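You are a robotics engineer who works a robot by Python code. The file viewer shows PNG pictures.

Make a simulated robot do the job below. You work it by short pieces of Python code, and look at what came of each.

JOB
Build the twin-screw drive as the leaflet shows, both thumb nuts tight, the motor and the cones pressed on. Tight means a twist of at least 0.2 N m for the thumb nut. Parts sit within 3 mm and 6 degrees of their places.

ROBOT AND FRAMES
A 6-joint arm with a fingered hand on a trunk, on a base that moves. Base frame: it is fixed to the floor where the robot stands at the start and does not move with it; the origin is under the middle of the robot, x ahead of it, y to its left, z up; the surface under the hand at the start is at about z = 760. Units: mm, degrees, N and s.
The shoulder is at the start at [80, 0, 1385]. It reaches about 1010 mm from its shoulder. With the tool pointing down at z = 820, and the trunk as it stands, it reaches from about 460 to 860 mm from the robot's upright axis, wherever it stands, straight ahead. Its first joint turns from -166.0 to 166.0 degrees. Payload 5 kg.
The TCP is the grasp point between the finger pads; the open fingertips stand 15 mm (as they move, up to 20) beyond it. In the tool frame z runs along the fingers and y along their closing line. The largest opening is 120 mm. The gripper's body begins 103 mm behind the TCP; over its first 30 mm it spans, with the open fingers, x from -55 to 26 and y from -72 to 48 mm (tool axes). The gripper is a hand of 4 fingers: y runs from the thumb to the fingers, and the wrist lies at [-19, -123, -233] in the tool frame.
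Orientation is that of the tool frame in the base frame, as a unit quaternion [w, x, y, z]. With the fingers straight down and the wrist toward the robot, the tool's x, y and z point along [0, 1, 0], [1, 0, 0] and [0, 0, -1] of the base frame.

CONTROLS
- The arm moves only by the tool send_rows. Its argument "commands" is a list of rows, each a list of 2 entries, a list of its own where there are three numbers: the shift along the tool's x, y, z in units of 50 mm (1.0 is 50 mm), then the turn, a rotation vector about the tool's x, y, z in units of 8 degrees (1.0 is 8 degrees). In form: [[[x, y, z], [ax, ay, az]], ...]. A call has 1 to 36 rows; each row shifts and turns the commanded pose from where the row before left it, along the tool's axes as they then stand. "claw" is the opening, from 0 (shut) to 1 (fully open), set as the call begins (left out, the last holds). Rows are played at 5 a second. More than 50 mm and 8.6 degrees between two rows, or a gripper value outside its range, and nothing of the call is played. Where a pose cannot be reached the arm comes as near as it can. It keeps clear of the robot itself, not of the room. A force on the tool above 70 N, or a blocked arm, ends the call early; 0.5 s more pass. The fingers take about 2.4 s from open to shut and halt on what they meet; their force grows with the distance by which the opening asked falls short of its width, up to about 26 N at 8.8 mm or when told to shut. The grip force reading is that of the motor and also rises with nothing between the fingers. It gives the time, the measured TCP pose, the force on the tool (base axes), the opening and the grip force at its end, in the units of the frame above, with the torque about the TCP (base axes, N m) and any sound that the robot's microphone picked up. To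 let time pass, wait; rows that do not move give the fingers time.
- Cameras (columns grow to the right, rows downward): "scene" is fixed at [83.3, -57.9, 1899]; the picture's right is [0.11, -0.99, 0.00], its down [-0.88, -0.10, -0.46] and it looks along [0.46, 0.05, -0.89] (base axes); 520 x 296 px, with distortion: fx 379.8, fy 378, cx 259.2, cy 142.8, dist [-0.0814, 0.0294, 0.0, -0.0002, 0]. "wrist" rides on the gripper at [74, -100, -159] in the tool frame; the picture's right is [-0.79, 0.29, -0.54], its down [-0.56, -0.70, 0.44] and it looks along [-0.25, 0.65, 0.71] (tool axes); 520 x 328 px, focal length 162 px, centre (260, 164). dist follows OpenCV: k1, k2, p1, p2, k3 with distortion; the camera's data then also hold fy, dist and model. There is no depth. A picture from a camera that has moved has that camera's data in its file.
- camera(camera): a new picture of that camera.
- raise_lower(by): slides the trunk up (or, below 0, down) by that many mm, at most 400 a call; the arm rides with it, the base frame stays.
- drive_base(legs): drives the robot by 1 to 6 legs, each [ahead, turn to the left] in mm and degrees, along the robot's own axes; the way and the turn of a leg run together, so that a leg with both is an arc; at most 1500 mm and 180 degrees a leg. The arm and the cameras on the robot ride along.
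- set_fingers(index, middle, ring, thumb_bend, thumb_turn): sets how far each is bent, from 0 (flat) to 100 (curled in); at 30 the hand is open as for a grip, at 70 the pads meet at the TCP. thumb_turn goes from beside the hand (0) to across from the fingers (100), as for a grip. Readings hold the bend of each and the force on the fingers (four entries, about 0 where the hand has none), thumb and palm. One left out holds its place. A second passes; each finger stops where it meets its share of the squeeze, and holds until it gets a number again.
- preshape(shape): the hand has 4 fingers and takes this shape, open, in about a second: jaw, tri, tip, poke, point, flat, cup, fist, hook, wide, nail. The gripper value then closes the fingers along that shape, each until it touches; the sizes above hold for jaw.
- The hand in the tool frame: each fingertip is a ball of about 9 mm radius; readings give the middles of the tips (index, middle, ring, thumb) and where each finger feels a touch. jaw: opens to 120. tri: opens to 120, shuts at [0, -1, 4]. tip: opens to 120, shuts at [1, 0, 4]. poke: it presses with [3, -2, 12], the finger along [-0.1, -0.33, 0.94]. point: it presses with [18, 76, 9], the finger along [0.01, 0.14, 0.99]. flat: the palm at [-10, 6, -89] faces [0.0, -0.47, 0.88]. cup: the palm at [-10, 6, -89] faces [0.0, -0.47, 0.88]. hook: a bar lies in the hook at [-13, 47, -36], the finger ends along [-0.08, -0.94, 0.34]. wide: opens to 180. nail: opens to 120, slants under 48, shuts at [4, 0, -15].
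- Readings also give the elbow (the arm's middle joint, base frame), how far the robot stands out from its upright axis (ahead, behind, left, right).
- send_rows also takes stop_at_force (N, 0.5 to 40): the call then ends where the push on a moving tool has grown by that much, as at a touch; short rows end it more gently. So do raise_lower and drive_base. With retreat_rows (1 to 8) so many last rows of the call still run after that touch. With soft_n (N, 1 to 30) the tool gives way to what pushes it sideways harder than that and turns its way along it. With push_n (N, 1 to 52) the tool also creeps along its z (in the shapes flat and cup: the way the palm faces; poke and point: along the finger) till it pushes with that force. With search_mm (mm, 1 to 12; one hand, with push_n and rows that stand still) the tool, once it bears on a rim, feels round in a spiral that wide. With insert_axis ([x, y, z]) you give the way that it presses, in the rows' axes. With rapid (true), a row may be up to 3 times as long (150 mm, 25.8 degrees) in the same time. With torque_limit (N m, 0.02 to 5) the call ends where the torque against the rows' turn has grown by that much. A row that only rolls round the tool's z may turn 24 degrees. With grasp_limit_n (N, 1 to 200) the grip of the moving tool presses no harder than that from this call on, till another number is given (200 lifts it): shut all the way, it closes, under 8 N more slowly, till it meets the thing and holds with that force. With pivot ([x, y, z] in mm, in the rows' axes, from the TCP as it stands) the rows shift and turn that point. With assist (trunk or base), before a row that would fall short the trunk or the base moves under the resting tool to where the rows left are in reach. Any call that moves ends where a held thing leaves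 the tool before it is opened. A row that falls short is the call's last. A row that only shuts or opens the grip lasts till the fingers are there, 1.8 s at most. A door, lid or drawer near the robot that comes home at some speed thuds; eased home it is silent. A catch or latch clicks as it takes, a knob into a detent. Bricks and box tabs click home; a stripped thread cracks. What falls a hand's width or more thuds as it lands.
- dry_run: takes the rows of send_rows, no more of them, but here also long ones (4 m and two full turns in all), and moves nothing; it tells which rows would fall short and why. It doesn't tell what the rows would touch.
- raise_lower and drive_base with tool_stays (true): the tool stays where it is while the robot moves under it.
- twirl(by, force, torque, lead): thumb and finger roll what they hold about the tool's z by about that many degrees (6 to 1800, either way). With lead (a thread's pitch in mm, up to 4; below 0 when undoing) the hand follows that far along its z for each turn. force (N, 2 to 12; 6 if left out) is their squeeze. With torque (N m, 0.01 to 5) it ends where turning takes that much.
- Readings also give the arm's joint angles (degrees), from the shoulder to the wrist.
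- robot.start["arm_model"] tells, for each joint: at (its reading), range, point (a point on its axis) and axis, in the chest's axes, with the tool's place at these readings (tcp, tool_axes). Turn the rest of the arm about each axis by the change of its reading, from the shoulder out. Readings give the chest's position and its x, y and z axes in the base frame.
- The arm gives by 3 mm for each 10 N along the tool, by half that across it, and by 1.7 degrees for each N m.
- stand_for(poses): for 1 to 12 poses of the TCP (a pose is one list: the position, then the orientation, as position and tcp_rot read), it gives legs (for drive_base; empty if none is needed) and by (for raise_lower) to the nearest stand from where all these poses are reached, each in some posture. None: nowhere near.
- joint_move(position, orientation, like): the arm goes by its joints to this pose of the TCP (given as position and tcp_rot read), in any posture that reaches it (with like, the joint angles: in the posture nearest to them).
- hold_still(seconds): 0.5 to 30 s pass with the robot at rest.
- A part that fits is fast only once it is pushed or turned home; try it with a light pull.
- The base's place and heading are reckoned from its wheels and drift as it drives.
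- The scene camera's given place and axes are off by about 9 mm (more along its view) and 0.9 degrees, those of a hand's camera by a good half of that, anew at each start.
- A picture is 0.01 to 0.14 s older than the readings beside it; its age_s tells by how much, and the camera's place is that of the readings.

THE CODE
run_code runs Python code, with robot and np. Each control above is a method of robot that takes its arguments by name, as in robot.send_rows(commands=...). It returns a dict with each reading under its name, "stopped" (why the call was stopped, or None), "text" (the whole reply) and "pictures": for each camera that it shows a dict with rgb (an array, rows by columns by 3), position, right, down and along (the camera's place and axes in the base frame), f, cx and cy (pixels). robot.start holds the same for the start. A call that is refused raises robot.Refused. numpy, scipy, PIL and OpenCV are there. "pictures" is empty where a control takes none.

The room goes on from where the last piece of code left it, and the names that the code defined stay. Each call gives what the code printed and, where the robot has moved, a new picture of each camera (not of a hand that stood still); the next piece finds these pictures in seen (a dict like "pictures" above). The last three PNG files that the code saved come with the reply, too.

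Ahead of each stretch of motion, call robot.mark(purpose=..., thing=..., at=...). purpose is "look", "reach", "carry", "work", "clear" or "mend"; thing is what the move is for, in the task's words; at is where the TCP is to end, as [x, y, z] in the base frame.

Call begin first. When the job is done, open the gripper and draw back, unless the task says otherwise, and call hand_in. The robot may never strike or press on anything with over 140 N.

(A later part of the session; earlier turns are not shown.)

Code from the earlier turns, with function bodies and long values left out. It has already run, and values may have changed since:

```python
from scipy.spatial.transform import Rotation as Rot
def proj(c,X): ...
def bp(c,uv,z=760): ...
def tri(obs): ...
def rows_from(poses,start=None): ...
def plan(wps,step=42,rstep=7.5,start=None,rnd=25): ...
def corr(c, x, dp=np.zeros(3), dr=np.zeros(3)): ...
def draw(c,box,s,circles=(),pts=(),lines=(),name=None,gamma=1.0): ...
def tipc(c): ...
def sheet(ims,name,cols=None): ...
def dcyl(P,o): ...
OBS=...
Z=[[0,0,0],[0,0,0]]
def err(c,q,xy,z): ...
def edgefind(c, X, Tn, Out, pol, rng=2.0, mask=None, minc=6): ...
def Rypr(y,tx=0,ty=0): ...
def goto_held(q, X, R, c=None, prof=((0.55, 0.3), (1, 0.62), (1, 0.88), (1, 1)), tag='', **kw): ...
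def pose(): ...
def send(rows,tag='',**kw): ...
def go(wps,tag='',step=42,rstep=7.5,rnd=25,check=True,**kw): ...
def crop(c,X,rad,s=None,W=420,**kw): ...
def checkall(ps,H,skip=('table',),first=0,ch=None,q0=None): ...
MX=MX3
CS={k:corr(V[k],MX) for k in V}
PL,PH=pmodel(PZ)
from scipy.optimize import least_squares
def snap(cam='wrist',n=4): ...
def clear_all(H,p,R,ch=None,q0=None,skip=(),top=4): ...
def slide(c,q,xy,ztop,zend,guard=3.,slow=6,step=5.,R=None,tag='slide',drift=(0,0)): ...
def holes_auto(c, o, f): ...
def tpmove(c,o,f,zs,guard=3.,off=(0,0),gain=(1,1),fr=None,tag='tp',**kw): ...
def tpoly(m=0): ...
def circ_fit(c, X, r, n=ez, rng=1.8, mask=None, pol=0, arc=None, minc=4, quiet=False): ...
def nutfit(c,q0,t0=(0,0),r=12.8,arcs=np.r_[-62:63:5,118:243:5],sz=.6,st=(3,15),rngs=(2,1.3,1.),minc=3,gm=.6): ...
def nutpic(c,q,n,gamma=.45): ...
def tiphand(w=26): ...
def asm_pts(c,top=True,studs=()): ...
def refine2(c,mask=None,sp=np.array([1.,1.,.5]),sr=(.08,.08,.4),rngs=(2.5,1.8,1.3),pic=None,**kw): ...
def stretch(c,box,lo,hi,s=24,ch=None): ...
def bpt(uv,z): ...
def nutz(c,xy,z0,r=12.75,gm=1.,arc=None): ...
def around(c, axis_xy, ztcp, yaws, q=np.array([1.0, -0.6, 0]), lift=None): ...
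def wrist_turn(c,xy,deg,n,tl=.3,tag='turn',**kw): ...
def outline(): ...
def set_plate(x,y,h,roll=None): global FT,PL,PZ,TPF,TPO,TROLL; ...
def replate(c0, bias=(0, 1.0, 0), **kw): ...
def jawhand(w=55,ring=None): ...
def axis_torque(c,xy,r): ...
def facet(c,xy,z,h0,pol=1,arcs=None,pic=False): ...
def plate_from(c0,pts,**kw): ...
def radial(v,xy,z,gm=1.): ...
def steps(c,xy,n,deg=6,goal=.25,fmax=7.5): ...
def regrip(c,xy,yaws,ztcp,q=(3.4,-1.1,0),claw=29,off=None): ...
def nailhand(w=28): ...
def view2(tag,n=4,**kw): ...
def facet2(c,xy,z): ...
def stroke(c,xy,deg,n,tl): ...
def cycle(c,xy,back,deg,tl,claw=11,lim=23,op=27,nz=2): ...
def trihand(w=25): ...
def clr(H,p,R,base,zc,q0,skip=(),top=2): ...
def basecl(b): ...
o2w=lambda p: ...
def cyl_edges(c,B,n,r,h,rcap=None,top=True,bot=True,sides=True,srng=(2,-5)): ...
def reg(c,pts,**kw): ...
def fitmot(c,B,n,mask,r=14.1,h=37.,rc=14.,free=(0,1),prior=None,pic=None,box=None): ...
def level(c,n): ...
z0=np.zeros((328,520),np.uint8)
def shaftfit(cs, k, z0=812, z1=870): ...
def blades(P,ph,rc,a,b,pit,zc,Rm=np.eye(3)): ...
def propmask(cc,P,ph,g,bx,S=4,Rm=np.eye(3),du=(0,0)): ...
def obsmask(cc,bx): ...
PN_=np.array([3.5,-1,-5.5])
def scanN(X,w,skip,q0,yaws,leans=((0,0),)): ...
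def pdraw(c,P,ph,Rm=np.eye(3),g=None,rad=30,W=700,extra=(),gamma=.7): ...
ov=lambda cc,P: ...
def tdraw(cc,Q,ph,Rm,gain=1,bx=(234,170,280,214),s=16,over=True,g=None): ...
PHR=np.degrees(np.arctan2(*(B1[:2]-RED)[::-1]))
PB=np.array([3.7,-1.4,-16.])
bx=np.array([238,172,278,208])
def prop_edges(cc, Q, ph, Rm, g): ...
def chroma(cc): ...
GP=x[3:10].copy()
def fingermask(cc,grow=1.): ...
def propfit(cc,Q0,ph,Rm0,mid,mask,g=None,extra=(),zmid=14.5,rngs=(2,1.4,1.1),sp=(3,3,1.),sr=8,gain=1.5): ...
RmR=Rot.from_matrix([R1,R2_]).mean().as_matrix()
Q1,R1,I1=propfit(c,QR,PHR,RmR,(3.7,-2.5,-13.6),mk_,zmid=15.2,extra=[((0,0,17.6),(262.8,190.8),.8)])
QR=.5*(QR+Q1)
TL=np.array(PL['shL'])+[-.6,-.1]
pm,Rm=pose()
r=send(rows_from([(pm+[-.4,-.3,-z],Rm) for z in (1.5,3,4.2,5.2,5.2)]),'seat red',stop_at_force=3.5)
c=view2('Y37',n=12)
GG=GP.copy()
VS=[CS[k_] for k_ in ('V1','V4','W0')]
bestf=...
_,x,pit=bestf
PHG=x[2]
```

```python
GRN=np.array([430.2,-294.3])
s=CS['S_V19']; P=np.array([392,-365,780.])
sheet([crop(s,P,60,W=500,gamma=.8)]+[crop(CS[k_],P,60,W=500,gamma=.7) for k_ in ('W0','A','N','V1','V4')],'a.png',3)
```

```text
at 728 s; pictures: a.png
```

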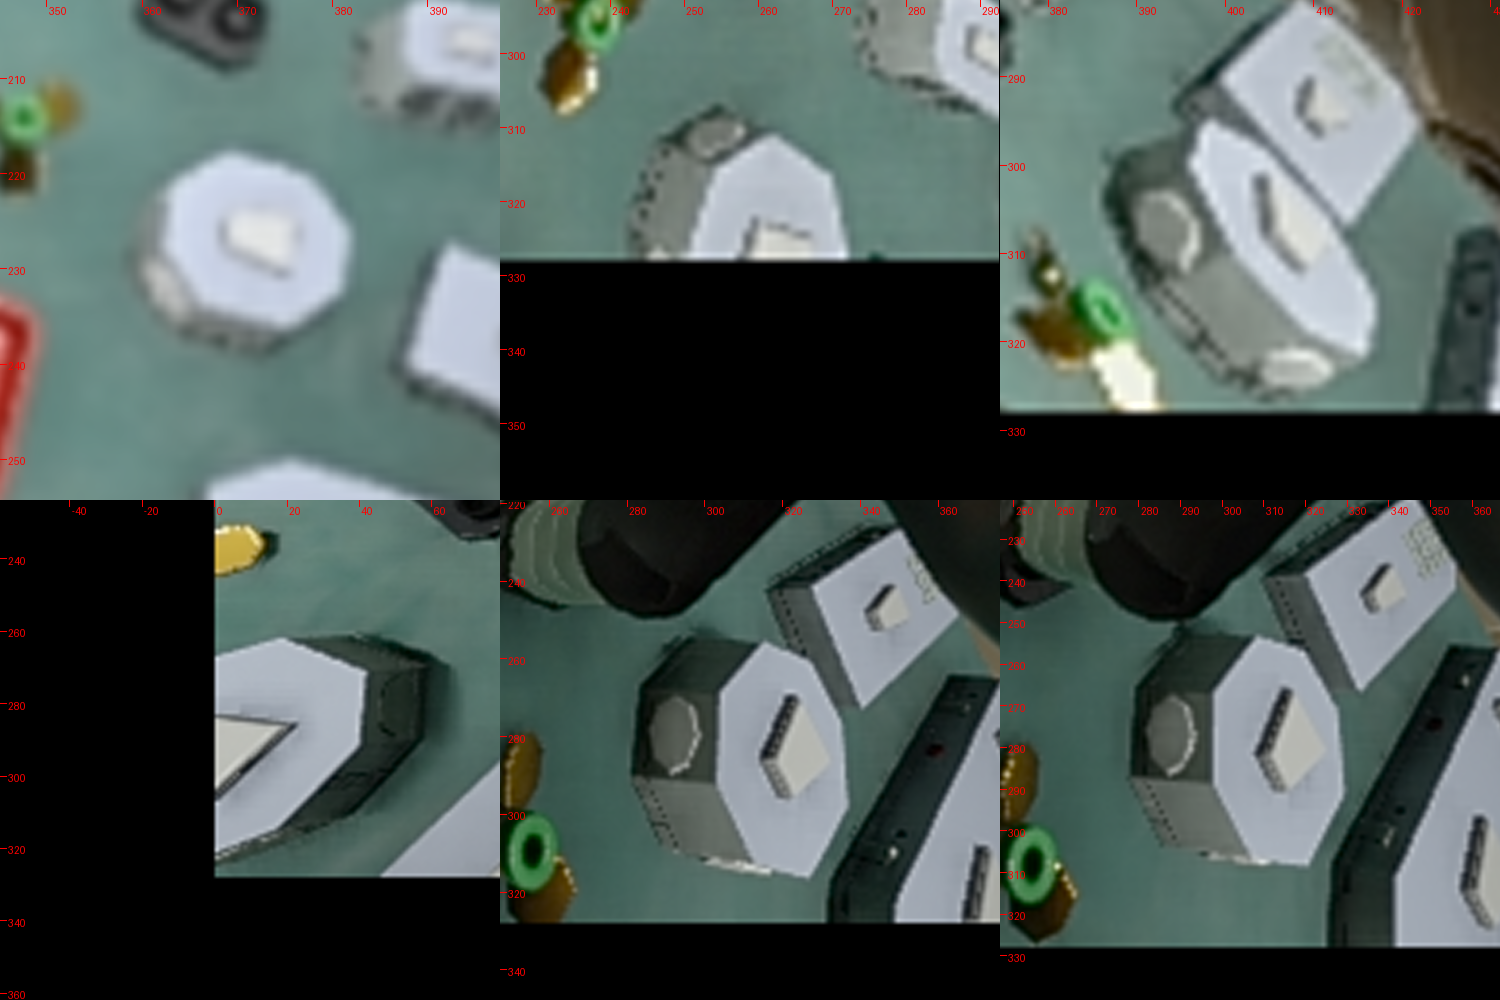

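```python
X,res=tri([(s,(372.3,226.5)),(CS['V1'],(324.5,283)),(CS['V4'],(317,279)),(CS['A'],(408.3,305.7))]); print(X,res)
OBS['octa']=(X[0],X[1],34,X[2]-4); OBS['octak']=(X[0],X[1],14,X[2]+1)
OBS['propL']=(*PL['shL'],24,857); OBS['hubL']=(*PL['shL'],7.5,866)
scanN(np.r_[GRN,767],26,('ghub','gb1','gb2','gb3','table'),[13,-18,0,130,0,-78,0],(-85,-75,-70,-60,-15,-10))
robot.mark(purpose='clear',thing='red propeller',at=[525,345,885])
r=send([Z],'open',claw=26/120); print(r['finger forces'],r['fingertips'])
if max(r['finger forces'])>.5: r=send([Z,Z],'open2'); print(r['finger forces'])
p0,R0_=pose(); RG=Rypr(-74); hov=np.r_[GRN,790]-RG@PN_
wps=[(p0+[0,0,36],R0_),([550,280,900],Rypr(22)),([570,60,880],Rypr(-10)),([505,-180,860],Rypr(-55)),(hov+[4,8,45],RG),(hov,RG)]
ps=plan(wps,rnd=20); m,e=checkall(ps,nailhand(26),skip=('table','propL')); print(robot.dry_run(commands=rows_from(ps))['text'])
```

```text
[ 393.50055173 -365.33654403  799.10278608] [array([ 0.88, -0.58]), array([-0.49,  0.54]), array([0.87, 1.53]), array([-0.34,  0.58])]
   -85 0 0 [(-1.1, 'octa'), (14.4, 'octak'), (24.7, 'fun')] [-10. 126. -93.  58.] 0.0
   -75 0 0 [(-2.1, 'octa'), (9.2, 'octak'), (19.8, 'fun')] [ -7. 128. -87.  48.] 0.0
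   -70 0 0 [(-2.1, 'octa'), (7.6, 'octak'), (17.6, 'fun')] [ -5. 129. -83.  42.] 0.0
   -60 0 0 [(-2.1, 'octa'), (7.0, 'octak'), (14.1, 'fun')] [ -0. 130. -78.  29.] 0.0
   -15 0 0 [(2.9, 'tray'), (5.3, 'octa'), (16.4, 'coll')] [ 22. 127. -80. -34.] 0.0
   -10 0 0 [(2.7, 'tray'), (7.1, 'octa'), (14.4, 'coll')] [ 23. 126. -83. -39.] 0.0
t 729.6 p [520.01 359.7  849.8 ] ypr [29.8  3.6 -5.8] F [-0.7, 0.2, -0.9] M [-0.02, -0.02, 0.02] w 27.4 gf 0.0 stop None
[0.0, 0.0, 0.1, 0.1, 0.3, 0.0] [[4.4, 22.7, -15.7], [-11.6, -4.4, -57.2], [-32.6, -8.0, -67.4], [2.9, -24.4, -16.9]]
ik 0.0 j6 105 n 20 sh1:11 sh1:33 sh2:34 sh2:42 sh2:65 studR:96 deck:99 ridge:94 ridge:92 ridge:89 ridge:88 deck:85 deck:82 deck:79 deck:73 deck:68 coll:69 ghub:56 octa:30 ghub:17
every row is in reach
fingertips at the last pose, as now bent (base frame): [[445.0, -307.0, 798.0], [423.0, -286.0, 840.0], [401.0, -289.0, 850.0], [430.0, -262.0, 800.0]]
at 730 s; pictures: scene, wrist
```

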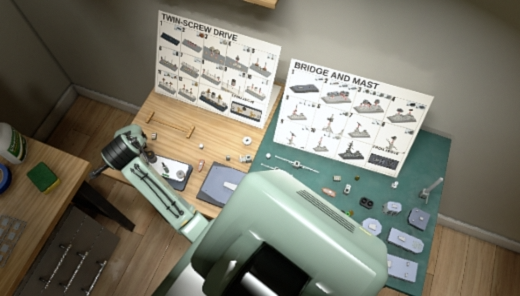

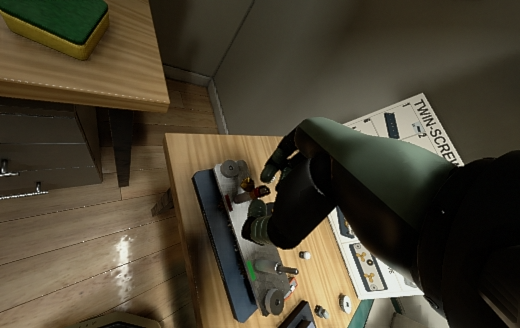

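```python
scanN(np.r_[GRN,767],26,('ghub','gb1','gb2','gb3','table'),[13,-18,0,130,0,-78,0],(-85,-78,-70),leans=((0,-8),(0,-12),(0,-16)))
H=nailhand(26); R=Rypr(-74); p=np.r_[GRN,767]-R@PN_; S=H[:,:3]@R.T+p; d=dcyl(S,OBS['octa'])-H[:,3]; print(H[np.argsort(d)[:4]].round(1),np.sort(d)[:4].round(1))
sheet([draw(s,(335,200,395,250),10,circles=[(np.r_[X[:2],795],34),(np.r_[X[:2],760],34),(np.r_[X[:2],795],29)]),crop(CS['V1'],np.r_[X[:2],780],50,W=600,gamma=.7,circles=[(np.r_[X[:2],795],34),(np.r_[X[:2],760],34),(np.r_[X[:2],795],29)])],'a.png')
```

```text
-85 0 -8 [(2.4, 'octa'), (16.4, 'octak'), (22.5, 'fun')] [ -13.  123. -101.   54.] 0.0
   -78 0 -8 [(3.3, 'octa'), (13.9, 'octak'), (19.2, 'fun')] [-12. 124. -96.  48.] 0.0
   -70 0 -8 [(3.1, 'octa'), (12.5, 'octak'), (15.9, 'fun')] [-10. 126. -91.  41.] 0.0
   -85 0 -12 [(4.2, 'octa'), (17.9, 'octak'), (21.4, 'fun')] [ -14.  120. -104.   52.] 0.0
   -78 0 -12 [(5.9, 'octa'), (16.1, 'octak'), (18.1, 'fun')] [-13. 122. -99.  47.] 0.0
   -70 0 -12 [(5.7, 'octa'), (14.9, 'fun'), (15.3, 'octak')] [-12. 124. -94.  40.] 0.0
   -85 0 -16 [(6.0, 'octa'), (19.7, 'octak'), (20.2, 'fun')] [ -15.  118. -107.   50.] 0.0
   -78 0 -16 [(8.2, 'octa'), (17.0, 'fun'), (17.6, 'fun1')] [ -15.  120. -102.   45.] 0.0
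   -70 0 -16 [(8.3, 'octa'), (14.0, 'fun'), (14.1, 'fun1')] [-14. 122. -97.  39.] 0.0
[[-36.   28.  -42.   10.5]
 [-36.   28.  -42.   10.5]
 [-35.7  24.6 -42.   10.4]
 [-35.4  21.1 -42.   10.2]] [-2.1 -2.1 -1.7 -0.2]
at 730 s; pictures: a.png
```

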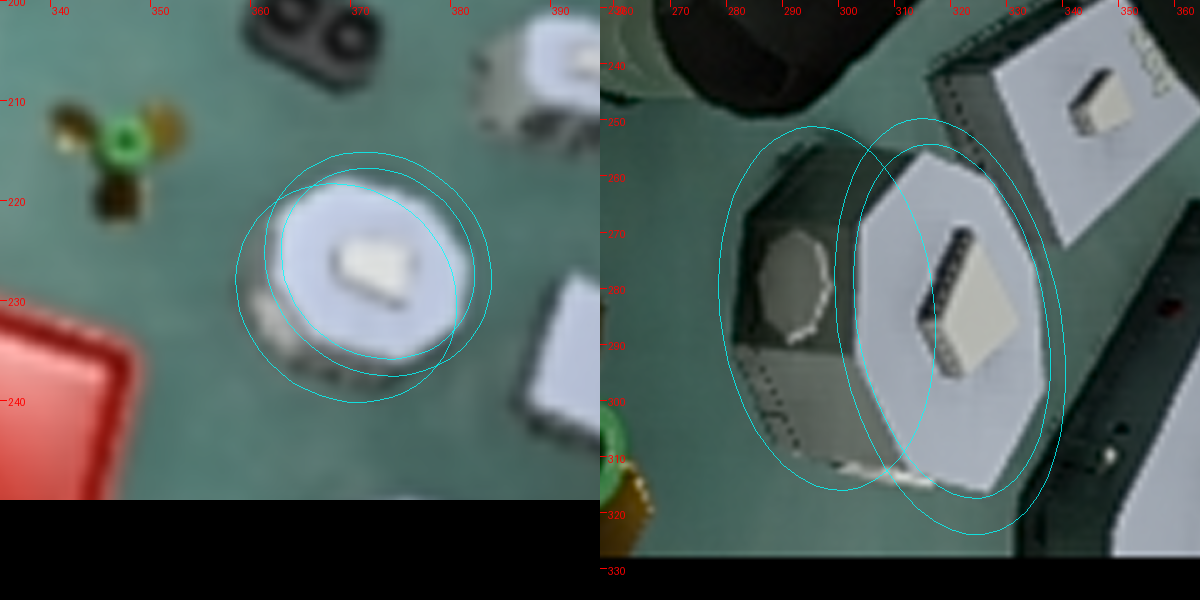

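```python
OBS['octa']=(393.5,-366,29,794.5); OBS['octab']=(393.5,-366,33,778)
RG=Rypr(-74,0,-8); print(clear_all(nailhand(26),np.r_[GRN,767]-RG@PN_,RG,q0=[-10,-18,0,125,0,-95,40],skip=('ghub','gb1','gb2','gb3','table'))[:2])
hov=np.r_[GRN,790]-RG@PN_
wps=[(p0+[0,0,36],R0_),([550,280,900],Rypr(22,0,-6)),([570,60,880],Rypr(-10,0,-6)),([505,-180,860],Rypr(-55,0,-8)),(hov+[4,8,45],RG),(hov,RG)]
ps=plan(wps,rnd=20); m,e=checkall(ps,nailhand(26),skip=('table','propL','hubL'))
if m>5 and e<1:
    robot.mark(purpose='reach',thing='green propeller',at=[*GRN.round(0).tolist(),762])
    r=go(wps,'to green',rnd=20); print(r['fingertips'],r['joint angles'])
    c=corr(snap(n=10),MX); CS['Y38']=c
    sheet([crop(c,np.r_[GRN,768],30,W=700,gamma=.6),pdraw(c,np.r_[GRN,760],PHG,g=GG,extra=tipc(c),gamma=.6)],'a.png')
```

```text
([(5.5, 'octa'), (12.9, 'octak'), (17.4, 'fun'), (17.4, 'octab')], array([-10.74196042, -13.39090003,   0.        , 125.18894887,
       -33.9609295 , -93.44219211,  44.83382907]))
ik 0.0 j6 110 n 20 sh1:11 sh1:33 sh2:34 sh2:40 sh2:63 sh2:94 deck:99 ridge:93 ridge:92 ridge:88 ridge:87 deck:85 deck:82 deck:78 deck:73 deck:67 coll:68 ghub:55 ghub:30 ghub:17
t 734.1 p [ 427.17 -296.67  782.9 ] ypr [-73.8   0.2  -8. ] F [1.0, 0.6, 0.6] M [0.0, -0.03, 0.03] w 27.6 gf 0.1 stop None
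[[4.4, 22.7, -15.7], [-10.5, -3.5, -56.6], [-33.4, -7.8, -65.5], [3.0, -23.0, -16.5]] [-10.8, -12.6, 0.0, 128.2, -34.0, -96.6, 42.6]
at 734 s; pictures: scene, wrist, a.png
```

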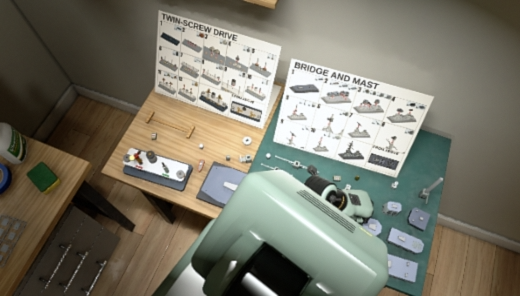

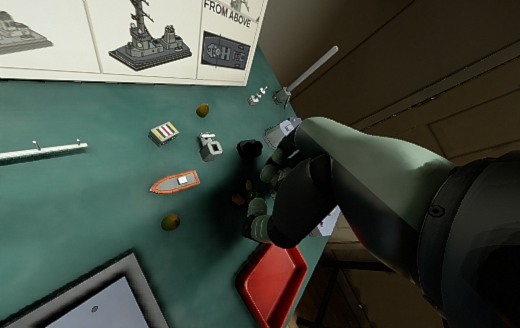

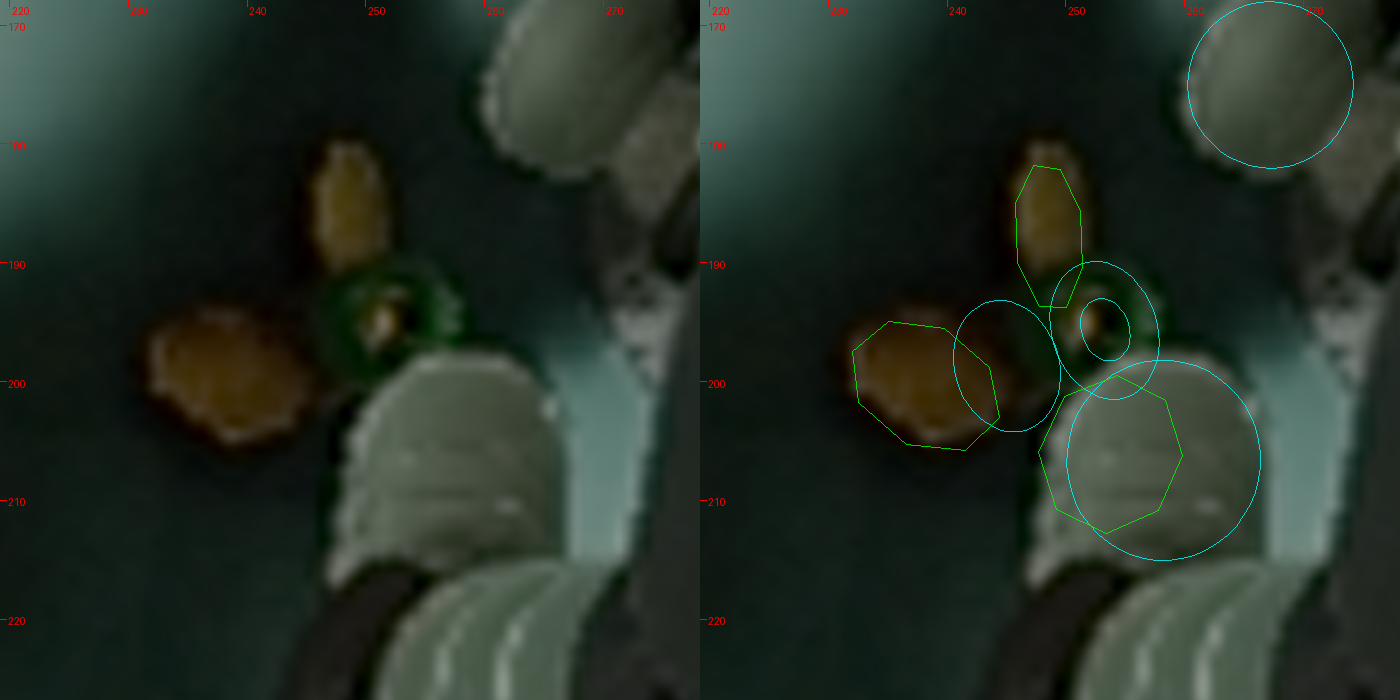

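```python
u0=proj(c,np.r_[GRN,770]); GRN=bp(c,u0+[.15,-1.15],770)[:2]; print(GRN,err(c,PB,GRN,777))
r=goto_held(PB,np.r_[GRN,776.5],pose()[1],c,prof=((.7,.25),(1,.52),(1,.75),(1,.88),(1,.95),(1,1),(1,1)),tag='down green',stop_at_force=1.5); print(r['fingertips'],r['finger forces'],r.get('touch'))
c=corr(snap(n=12),MX); CS['Y39']=c; print(c['Rt'].T@(np.r_[GRN,777.3]-c['tcp']))
ovg=lambda cc,P:draw(cc,bx,18,gamma=.8,lines=[np.r_[B,B[:1]] for B in blades(np.r_[P,760],PHG,*GG[2:])],circles=[(np.r_[P,777.6],7.5),(np.r_[P,777.6],3.4),(np.r_[P,769],7.5),(np.r_[P,760],7.5)])
st_=dict(c,rgb=np.clip(np.asarray(c['rgb'],float)*5,0,255))
sheet([draw(st_,bx,18,gamma=.8),ovg(st_,GRN)],'a.png',2)
```

```text
[ 431.05093611 -295.63866971] [ -1.5110738   -1.79587951 -21.72195224]
t 735.7 p [ 426.85 -297.46  761.3 ] ypr [-73.8   0.2  -8. ] F [-0.1, -0.4, 0.1] M [-0.03, -0.01, -0.05] w 27.6 gf 0.1 stop None
[[4.4, 22.7, -15.7], [-10.5, -3.5, -56.6], [-33.4, -7.8, -65.5], [3.0, -23.0, -16.5]] [0.3, 0.0, 0.0, 0.0, 0.1, 0.0] None
[  2.19727329   0.63660776 -17.52527838]
at 736 s; pictures: scene, wrist, a.png
```

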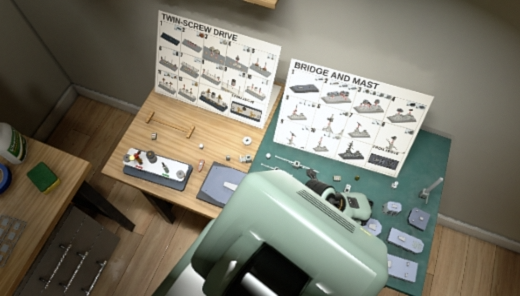

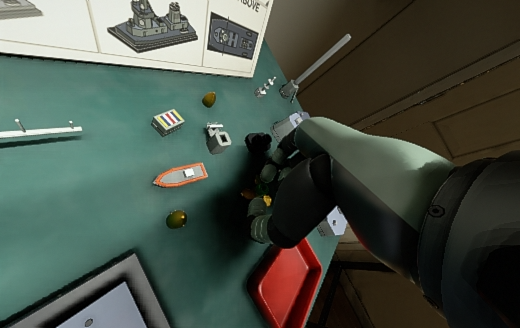

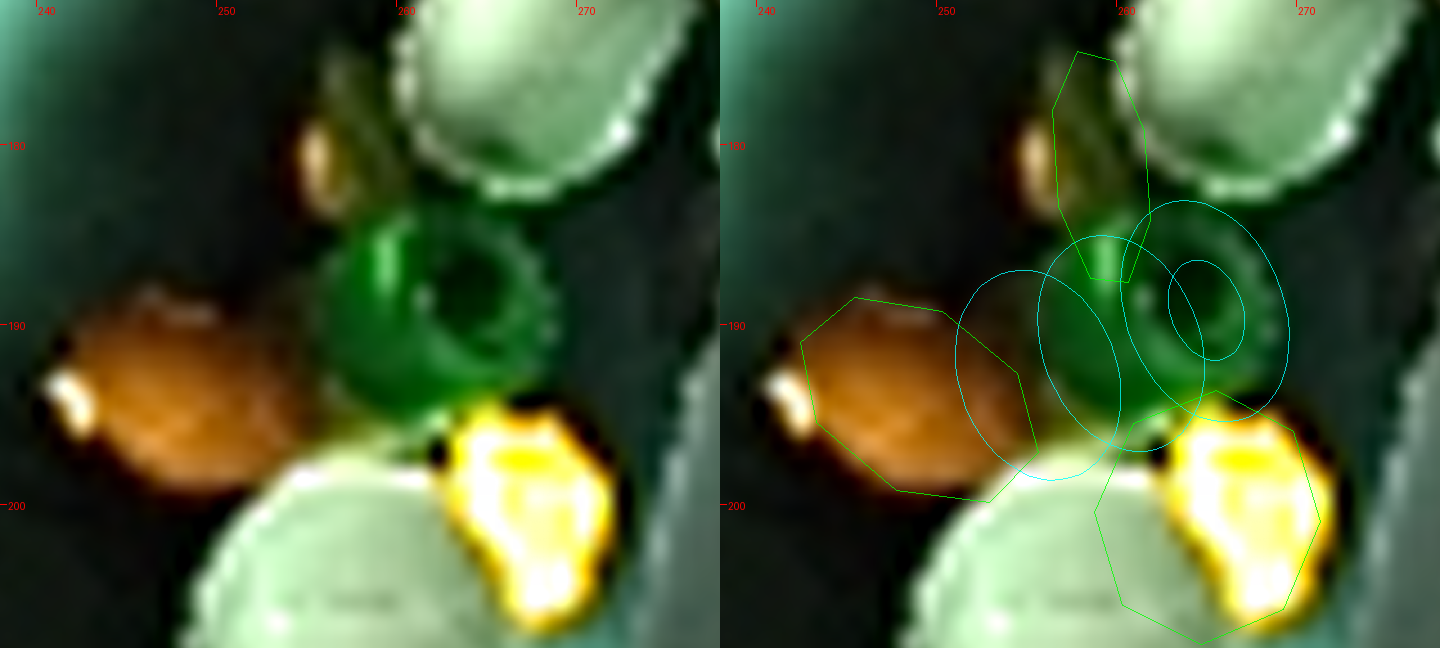

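```python
r=send([[[-.3/50,1.1/50,-.2/50],[0,0,0]],[[-.3/50,1.0/50,-.2/50],[0,0,0]],Z,Z,Z,Z],'grip green',claw=4/120,grasp_limit_n=8); print(r['fingertips'],r['finger forces'],r.get('touch'))
c=corr(snap(n=12),MX); CS['Y40']=c; print(c['Rt'].T@(np.r_[GRN,777.3]-c['tcp']))
st_=dict(c,rgb=np.clip(np.asarray(c['rgb'],float)*5,0,255))
sheet([draw(st_,bx,18,gamma=.8),ovg(st_,GRN)],'a.png',2)
```

```text
t 737.4 p [ 425.78 -300.54  761.2 ] ypr [-73.8   0.2  -8. ] F [-0.5, 0.2, 0.9] M [-0.01, 0.01, 0.01] w 7.7 gf 4.0 stop None
[[4.4, 11.3, -15.0], [-10.3, -3.9, -60.4], [-33.0, -7.8, -70.9], [2.2, -16.8, -17.6]] [3.3, 0.0, 0.0, 0.1, 2.6, 0.1] [[5.4, 4.5, -12.6], None, None, [5.7, -9.9, -16.2]]
[  3.85792846  -2.78702281 -17.64868358]
at 737 s; pictures: scene, wrist, a.png
```

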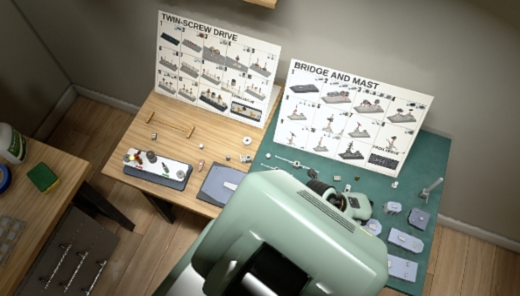

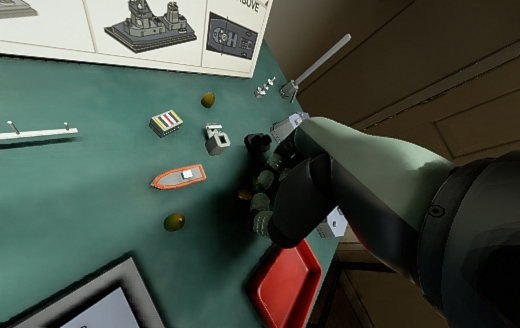

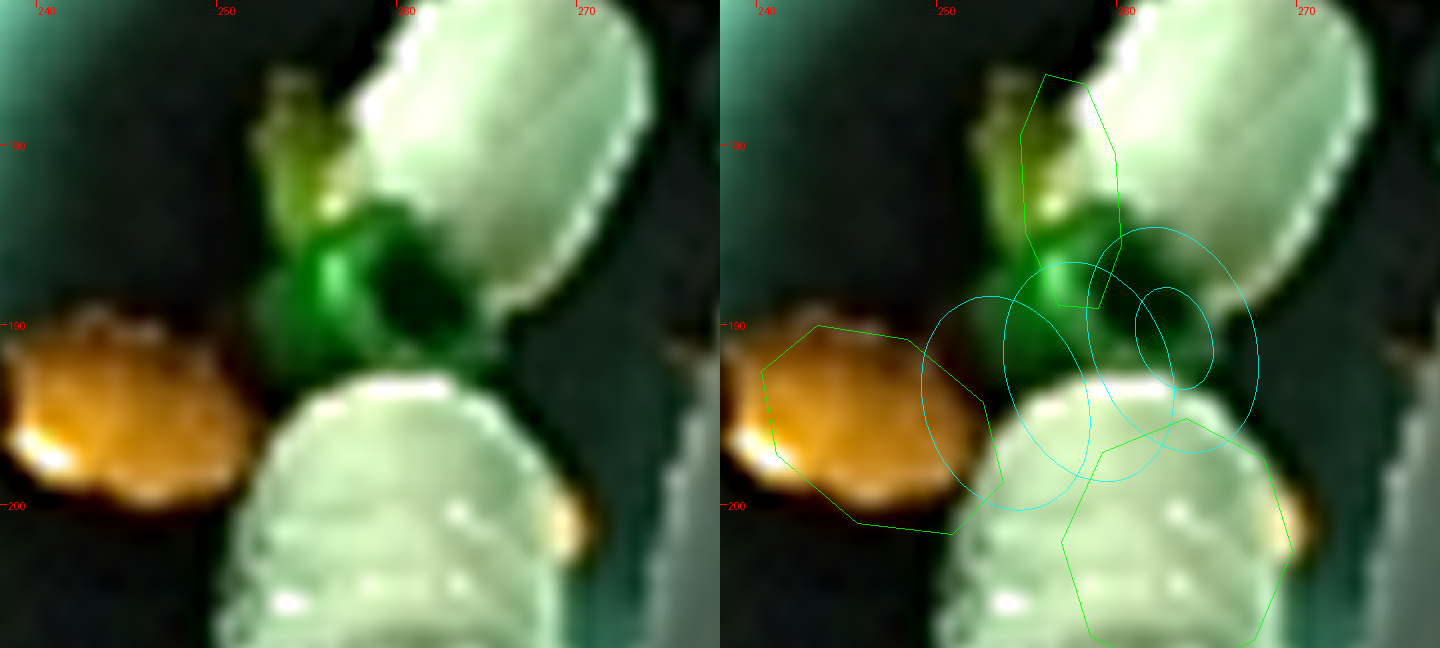

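```python
r=send([[[.6/50,0,-1.2/50],[0,0,0]],Z,Z],'loosen',claw=17/120); print(r['fingertips'],r['finger forces'],r.get('touch'))
c=corr(snap(n=12),MX); CS['Y41']=c; print(c['Rt'].T@(np.r_[GRN,777.3]-c['tcp']))
st_=dict(c,rgb=np.clip(np.asarray(c['rgb'],float)*5,0,255))
sheet([draw(st_,bx,18,gamma=.8),ovg(st_,GRN)],'a.png',2)
```

```text
t 738.5 p [ 427.   -299.57  762.2 ] ypr [-73.8   0.2  -8. ] F [0.7, 0.0, -0.5] M [-0.01, -0.02, -0.03] w 16.4 gf 0.1 stop None
[[3.7, 18.0, -13.8], [-11.5, -4.1, -57.0], [-33.4, -7.9, -65.6], [2.5, -19.1, -17.1]] [0.1, 0.0, 0.0, 0.0, 0.0, 0.0] None
[  3.51794247  -1.79667978 -16.08691052]
at 738 s; pictures: scene, wrist, a.png
```

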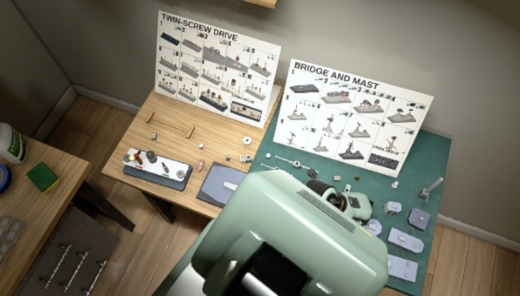

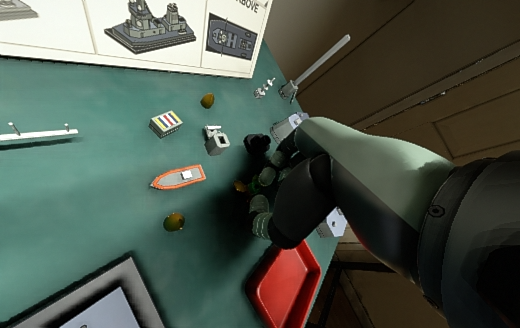

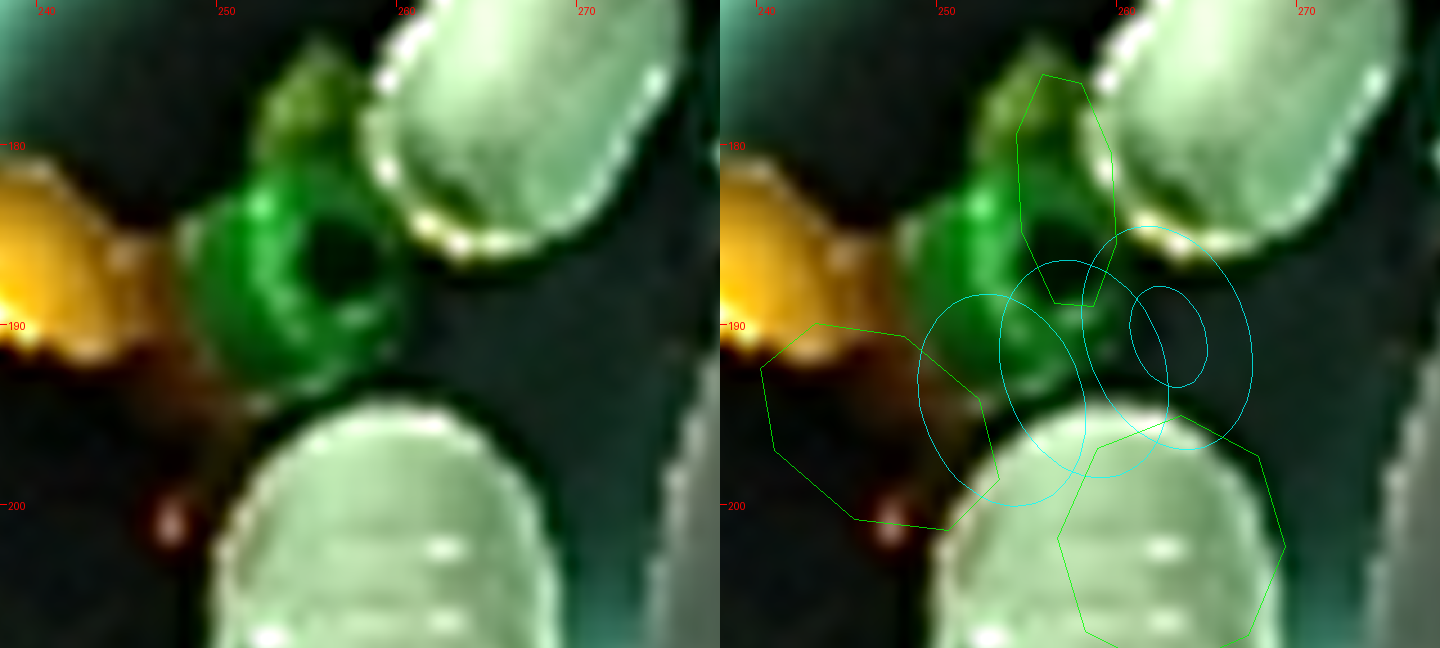

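```python
GRN=bp(c,(256.3,186.7),777.6)[:2]; B1=bp(c,(238.3,186.3),764.5); ph=np.degrees(np.arctan2(*(B1[:2]-GRN)[::-1])); print(GRN,B1,ph,np.linalg.norm(B1[:2]-GRN),c['Rt'].T@(np.r_[GRN,777.3]-c['tcp']))
PHG=ph; bx=np.array([226,168,272,210])
sheet([draw(st_,bx,18,gamma=.8),ovg(st_,GRN)],'a.png',2)
```

```text
[ 440.73651112 -291.34295457] [ 453.72109618 -281.61421738  764.5       ] 36.842489881948445 16.22491222073338 [ 13.92084877  -3.19352068 -17.52368591]
at 738 s; pictures: a.png
```

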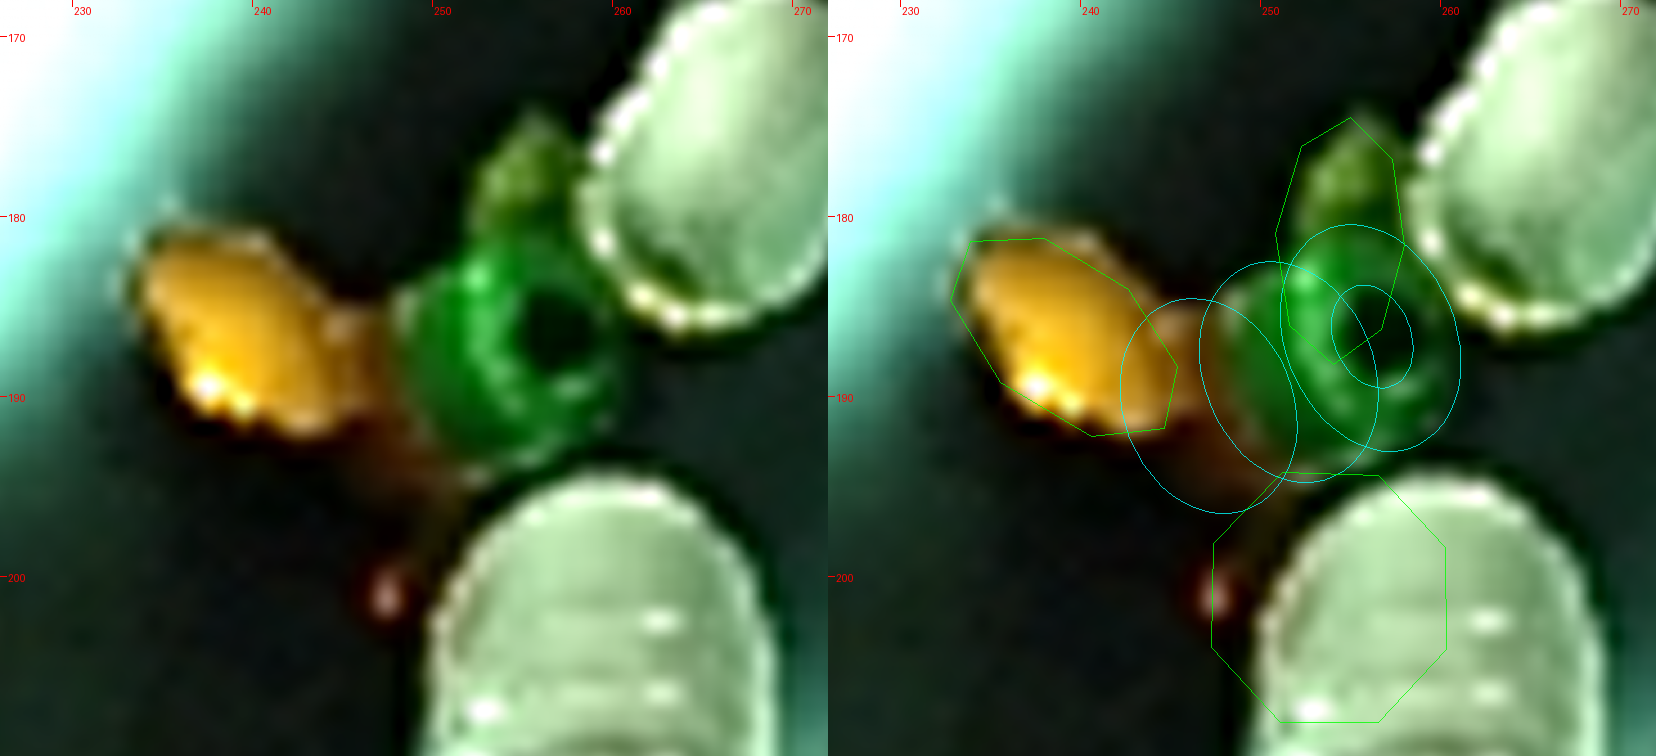

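```python
GRN=np.array([440.5,-291.6])
def bladeheight(P,ph,g):
    # top of the blades at points P (x,y relative to the hub); -inf where there is none
    rc,a,b,pit,zc=g[2:]; out=np.full(len(P),-99.)
    for i in range(3):
        e=np.array([np.cos(np.radians(ph+120*i)),np.sin(np.radians(ph+120*i))]); t=np.array([-e[1],e[0]])
        u=(P@e-rc)/(a+.5); v=(P@t)/np.cos(np.radians(pit))/(b+.5); ins=u*u+v*v<1
        out=np.where(ins,np.maximum(out,zc+(P@t)*np.tan(np.radians(pit))+.7),out)
    return out
def tippts(extra):
    P=[]
    for C,sg,inw in ((np.array([4.6,11.5+extra,-15.]),-1,5.8),(np.array([2.6,-16.9-extra,-17.3]),1,7.3)):
        for x in np.linspace(-5.3,5.3,7):
            for t in (0,.15,.3): P.append(C+[x,sg*(inw-t*12),10-t*3])
        for th in np.radians([0,20,40,60]):
            for a in np.radians(np.arange(0,360,45)): P.append(C+8.7*np.array([np.sin(th)*np.cos(a),np.sin(th)*np.sin(a),np.cos(th)]))
    return np.array(P)
TP=np.concatenate([tippts(e) for e in (0,2,4,6)]); PBc=np.array([3.7,-2.5,-16.])
def deepest(yaw,tx,ty,ph,g):
    R=Rypr(yaw,tx,ty); W=(TP-PBc)@R.T; need=np.maximum(bladeheight(W[:,:2],ph,g),0)-W[:,2]; z=need.max()
    return z,[(z+(R@(np.array(C)-PBc))[2]).round(1) for C in ((4.6,11.5,-15),(2.6,-16.9,-17.3))]
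print('last try',deepest(-74,0,-8,60.3,GG),'red',deepest(-54,0,-8,29,GP))
for ty in (0,-6):
  for yaw in range(-125,-5,10):
    z,zz=deepest(yaw,0,ty,PHG,GG); R=Rypr(yaw,0,ty)
    cl,q,e=clear_all(nailhand(24),np.r_[GRN,760+z]-R@PBc,R,q0=[-10,-18,0,125,0,-95,40],skip=('ghub','gb1','gb2','gb3','table'),top=2); print(yaw,ty,round(z,1),zz,cl,q.round()[[5,6]],round(e,1))
```

```text
last try (np.float64(18.168965492029212), [np.float64(17.1), np.float64(19.6)]) red (np.float64(17.18466203367769), [np.float64(16.1), np.float64(18.6)])
-125 0 17.2 [np.float64(16.2), np.float64(18.5)] [(0.4, 'octa'), (7.6, 'octab')] [-115.   92.] 14.3
-115 0 17.4 [np.float64(16.4), np.float64(18.7)] [(1.5, 'octa'), (8.2, 'octab')] [-114.   84.] 0.0
-105 0 17.5 [np.float64(16.5), np.float64(18.8)] [(5.3, 'octa'), (10.7, 'octab')] [-108.   76.] 0.0
-95 0 18.3 [np.float64(17.3), np.float64(19.6)] [(10.3, 'octa'), (15.2, 'octab')] [-101.   68.] 0.0
-85 0 19.1 [np.float64(18.1), np.float64(20.4)] [(6.1, 'octa'), (17.1, 'octak')] [-94.  59.] 0.0
-75 0 20.2 [np.float64(19.2), np.float64(21.5)] [(4.5, 'octa'), (14.1, 'octak')] [-88.  48.] 0.0
-65 0 19.6 [np.float64(18.6), np.float64(20.9)] [(4.0, 'octa'), (11.6, 'fun1')] [-82.  37.] 0.0
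-55 0 19.8 [np.float64(18.8), np.float64(21.1)] [(6.5, 'octa'), (10.6, 'fun1')] [-77.  24.] 0.0
-45 0 19.5 [np.float64(18.5), np.float64(20.8)] [(10.8, 'octa'), (11.8, 'fun1')] [-74.  10.] 0.0
-35 0 19.9 [np.float64(18.9), np.float64(21.2)] [(14.5, 'octa'), (15.1, 'fun')] [-74.  -5.] 0.0
-25 0 19.3 [np.float64(18.3), np.float64(20.6)] [(13.6, 'coll'), (16.0, 'tray')] [-76. -19.] 0.0
-15 0 17.0 [np.float64(16.0), np.float64(18.3)] [(7.1, 'coll'), (14.3, 'tray')] [-80. -32.] 0.0
-125 -6 17.3 [np.float64(16.2), np.float64(18.7)] [(0.2, 'octa'), (7.5, 'octab')] [-115.   88.] 28.6
-115 -6 17.0 [np.float64(16.0), np.float64(18.4)] [(1.8, 'octa'), (8.2, 'octab')] [-115.   80.] 10.0
-105 -6 17.6 [np.float64(16.5), np.float64(19.0)] [(6.7, 'octa'), (11.2, 'octab')] [-112.   72.] 0.0
-95 -6 18.4 [np.float64(17.3), np.float64(19.8)] [(11.8, 'octa'), (16.0, 'octab')] [-106.   64.] 0.0
-85 -6 19.1 [np.float64(18.0), np.float64(20.5)] [(9.6, 'octa'), (17.7, 'fun')] [-100.   56.] 0.0
-75 -6 20.2 [np.float64(19.1), np.float64(21.6)] [(8.9, 'octa'), (14.6, 'fun')] [-93.  47.] 0.0
-65 -6 20.3 [np.float64(19.2), np.float64(21.7)] [(9.3, 'octa'), (11.5, 'fun1')] [-87.  37.] 0.0
-55 -6 19.9 [np.float64(18.8), np.float64(21.3)] [(10.6, 'fun1'), (11.4, 'octa')] [-81.  25.] 0.0
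-45 -6 19.5 [np.float64(18.5), np.float64(21.0)] [(12.2, 'fun1'), (12.5, 'fun')] [-76.  12.] 0.0
-35 -6 19.2 [np.float64(18.2), np.float64(20.7)] [(15.0, 'fun'), (16.1, 'fun1')] [-74.  -2.] 0.0
-25 -6 19.3 [np.float64(18.2), np.float64(20.7)] [(12.4, 'coll'), (16.3, 'tray')] [-74. -17.] 0.0
-15 -6 18.4 [np.float64(17.3), np.float64(19.8)] [(6.9, 'coll'), (14.7, 'tray')] [-76. -30.] 0.0
at 738 s; pictures: none, as the robot has not moved
```

```python
for tx in (0,-4,4):
 for ty in (0,6):
  for yaw in (-22,-18,-14,-10,-5,0):
    z,zz=deepest(yaw,tx,ty,PHG,GG); R=Rypr(yaw,tx,ty)
    cl,q,e=clear_all(nailhand(22),np.r_[GRN,760+z]-R@PBc,R,q0=[20,-18,0,125,0,-80,-30],skip=('ghub','gb1','gb2','gb3','table'),top=3); print(yaw,tx,ty,round(z,1),[float(v) for v in zz],cl,q.round()[[5,6]],round(e,1))
print(OBS['coll']); c39=CS['Y41']; crop(c39,(505,-289.5,775),30,W=600,gamma=.7,circles=[((505,-289.5,783),11),((505,-289.5,760),11)],name='a.png')
```

```text
-22 0 0 18.7 [17.7, 20.0] [(11.9, 'coll'), (16.2, 'tray'), (17.2, 'octa')] [-77. -23.] 0.0
-18 0 0 17.6 [16.6, 18.9] [(9.3, 'coll'), (15.5, 'tray'), (17.7, 'fun1')] [-78. -28.] 0.0
-14 0 0 17.1 [16.1, 18.4] [(7.2, 'coll'), (15.1, 'tray'), (16.8, 'fun1')] [-80. -33.] 0.0
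-10 0 0 17.5 [16.5, 18.8] [(5.9, 'coll'), (15.2, 'tray'), (16.4, 'fun1')] [-82. -37.] 0.0
-5 0 0 17.2 [16.2, 18.5] [(4.4, 'coll'), (15.4, 'tray'), (15.6, 'fun1')] [-85. -43.] 0.0
0 0 0 16.9 [15.9, 18.2] [(3.7, 'coll'), (15.3, 'fun1'), (15.9, 'tray')] [-88. -48.] 0.0
-22 0 6 17.3 [16.4, 18.5] [(12.5, 'coll'), (13.4, 'octa'), (14.6, 'fun1')] [-80. -25.] 0.0
-18 0 6 17.7 [16.8, 18.9] [(10.4, 'coll'), (14.8, 'fun1'), (15.2, 'octa')] [-82. -29.] 0.0
-14 0 6 18.2 [17.3, 19.3] [(8.6, 'coll'), (13.7, 'fun1'), (15.3, 'tray')] [-84. -33.] 0.0
-10 0 6 17.5 [16.6, 18.7] [(6.6, 'coll'), (12.1, 'fun1'), (15.1, 'tray')] [-86. -37.] 0.0
-5 0 6 18.0 [17.1, 19.2] [(5.3, 'coll'), (11.9, 'fun1'), (15.6, 'tray')] [-89. -42.] 0.0
0 0 6 17.5 [16.6, 18.7] [(4.2, 'coll'), (11.3, 'fun1'), (16.1, 'tray')] [-92. -46.] 0.0
-22 -4 0 18.4 [18.4, 18.7] [(13.6, 'coll'), (14.9, 'tray'), (16.6, 'octa')] [-72. -26.] 0.0
-18 -4 0 18.4 [18.4, 18.7] [(11.7, 'coll'), (14.5, 'tray'), (17.9, 'octa')] [-74. -31.] 0.0
-14 -4 0 18.0 [18.0, 18.3] [(9.9, 'coll'), (14.0, 'tray'), (19.3, 'octa')] [-76. -36.] 0.0
-10 -4 0 18.4 [18.3, 18.7] [(8.8, 'coll'), (14.1, 'tray'), (19.7, 'fun1')] [-78. -40.] 0.0
-5 -4 0 18.0 [18.0, 18.3] [(7.5, 'coll'), (14.2, 'tray'), (18.8, 'fun1')] [-81. -46.] 0.0
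0 -4 0 17.8 [17.7, 18.1] [(6.8, 'coll'), (14.7, 'tray'), (18.4, 'fun1')] [-85. -51.] 0.0
-22 -4 6 18.1 [18.2, 18.3] [(12.9, 'octa'), (14.5, 'coll'), (14.5, 'tray')] [-75. -27.] 0.0
-18 -4 6 18.6 [18.6, 18.7] [(12.7, 'coll'), (14.3, 'tray'), (14.5, 'octa')] [-77. -32.] 0.0
-14 -4 6 18.9 [19.0, 19.1] [(11.1, 'coll'), (14.2, 'tray'), (16.3, 'octa')] [-80. -36.] 0.0
-10 -4 6 18.3 [18.4, 18.5] [(9.4, 'coll'), (14.0, 'tray'), (15.4, 'fun1')] [-83. -40.] 0.0
-5 -4 6 18.8 [18.9, 19.0] [(8.2, 'coll'), (14.5, 'tray'), (15.0, 'fun1')] [-86. -45.] 0.0
0 -4 6 18.3 [18.4, 18.5] [(7.3, 'coll'), (14.2, 'fun1'), (15.0, 'tray')] [-89. -49.] 0.0
-22 4 0 18.9 [16.9, 21.2] [(10.2, 'coll'), (15.6, 'fun1'), (17.8, 'octa')] [-82. -21.] 0.0
-18 4 0 16.7 [14.7, 19.0] [(6.7, 'coll'), (14.8, 'fun1'), (16.7, 'tray')] [-83. -26.] 0.0
-14 4 0 16.3 [14.3, 18.6] [(4.3, 'coll'), (13.3, 'fun1'), (16.3, 'tray')] [-85. -30.] 0.0
-10 4 0 16.7 [14.7, 19.0] [(2.8, 'coll'), (13.0, 'fun1'), (16.4, 'tray')] [-86. -35.] 0.0
-5 4 0 16.6 [14.7, 18.9] [(1.3, 'coll'), (12.6, 'fun1'), (16.6, 'tray')] [-88. -40.] 0.0
0 4 0 17.0 [15.1, 19.3] [(1.0, 'coll'), (13.2, 'fun1'), (17.3, 'tray')] [-91. -45.] 0.0
-22 4 6 16.7 [14.8, 18.8] [(10.4, 'coll'), (11.8, 'fun1'), (14.0, 'octa')] [-85. -23.] 0.0
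-18 4 6 17.0 [15.1, 19.1] [(7.9, 'coll'), (11.3, 'fun1'), (14.9, 'fun2')] [-86. -27.] 0.0
-14 4 6 17.3 [15.4, 19.5] [(5.8, 'coll'), (10.2, 'fun1'), (15.0, 'fun2')] [-88. -31.] 0.0
-10 4 6 16.7 [14.9, 18.9] [(3.5, 'coll'), (8.7, 'fun1'), (14.9, 'fun2')] [-90. -35.] 0.0
-5 4 6 16.3 [14.5, 18.5] [(1.5, 'coll'), (7.8, 'fun1'), (15.8, 'fun2')] [-92. -40.] 0.0
0 4 6 16.8 [14.9, 18.9] [(0.9, 'coll'), (8.3, 'fun1'), (16.8, 'fun')] [-95. -44.] 0.0
(505, -289.5, 11, 783)
at 738 s; pictures: a.png
```

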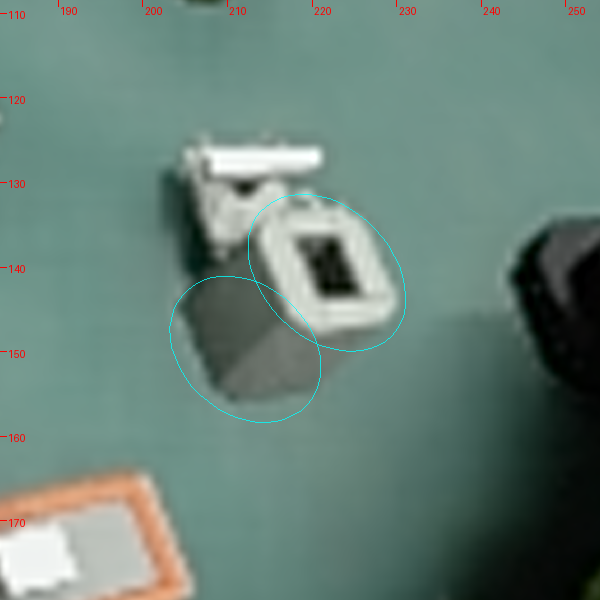

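```python
for k_ in ('gb1','gb2','gb3'): OBS.pop(k_,None)
OBS['ghub']=(*GRN,7.5,778); RG=Rypr(-14,-3,0); p0,R0_=pose(); dz=p0-c['tcp']
Xc=c['tcp']+c['Rt']@PBc; rv=Rot.from_matrix(R0_.T@RG).as_rotvec(); ps=[]
for a,b,z in ((0,0,782),(.04,.05,788),(.16,.25,793),(.29,.45,794),(.42,.65,794),(.55,.85,794),(.68,.95,794),(.81,1,793),(.93,1,791),(1,1,787),(1,1,783.5),(1,1,781)):
    R=R0_@Rot.from_rotvec(rv*a).as_matrix(); ps.append((np.r_[Xc[:2]+(GRN-Xc[:2])*b,z]-R@PBc+dz,R))
m,e=checkall(ps,nailhand(25),skip=('table',))
robot.mark(purpose='mend',thing='green propeller',at=(np.r_[GRN,778.3]-RG@PBc).round(0).tolist())
if e<1 and m>0:
    r=send(rows_from(ps),'re-aim',claw=25/120); print(r['fingertips'],r['finger forces'],r.get('touch'))
    c=corr(snap(n=12),MX); CS['Y42']=c; print(c['Rt'].T@(np.r_[GRN,777.6]-c['tcp']))
    bx=np.array([236,172,276,212]); st_=dict(c,rgb=np.clip(np.asarray(c['rgb'],float)*4,0,255))
    sheet([draw(st_,bx,18,gamma=.8),ovg(st_,GRN)],'a.png',2)
```

```text
ik 0.0 j6 94 n 12 ghub:5 ghub:8 ghub:11 ghub:12 ghub:12 ghub:11 ghub:10 ghub:9 ghub:7 ghub:5 ghub:3 ghub:2
t 739.9 p [ 432.6  -299.59  779.5 ] ypr [-55.9  -0.   -5.2] F [-0.6, 0.0, 0.3] M [0.03, -0.02, 0.02] w 24.6 gf 0.1 stop None
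[[4.0, 21.8, -13.6], [-11.8, -3.1, -56.1], [-33.4, -7.9, -65.6], [3.0, -21.9, -17.2]] [0.0, 0.0, 0.1, 0.0, 0.1, 0.0] None
[11.50450877 -1.52027221  0.49693336]
at 740 s; pictures: scene, wrist, a.png
```

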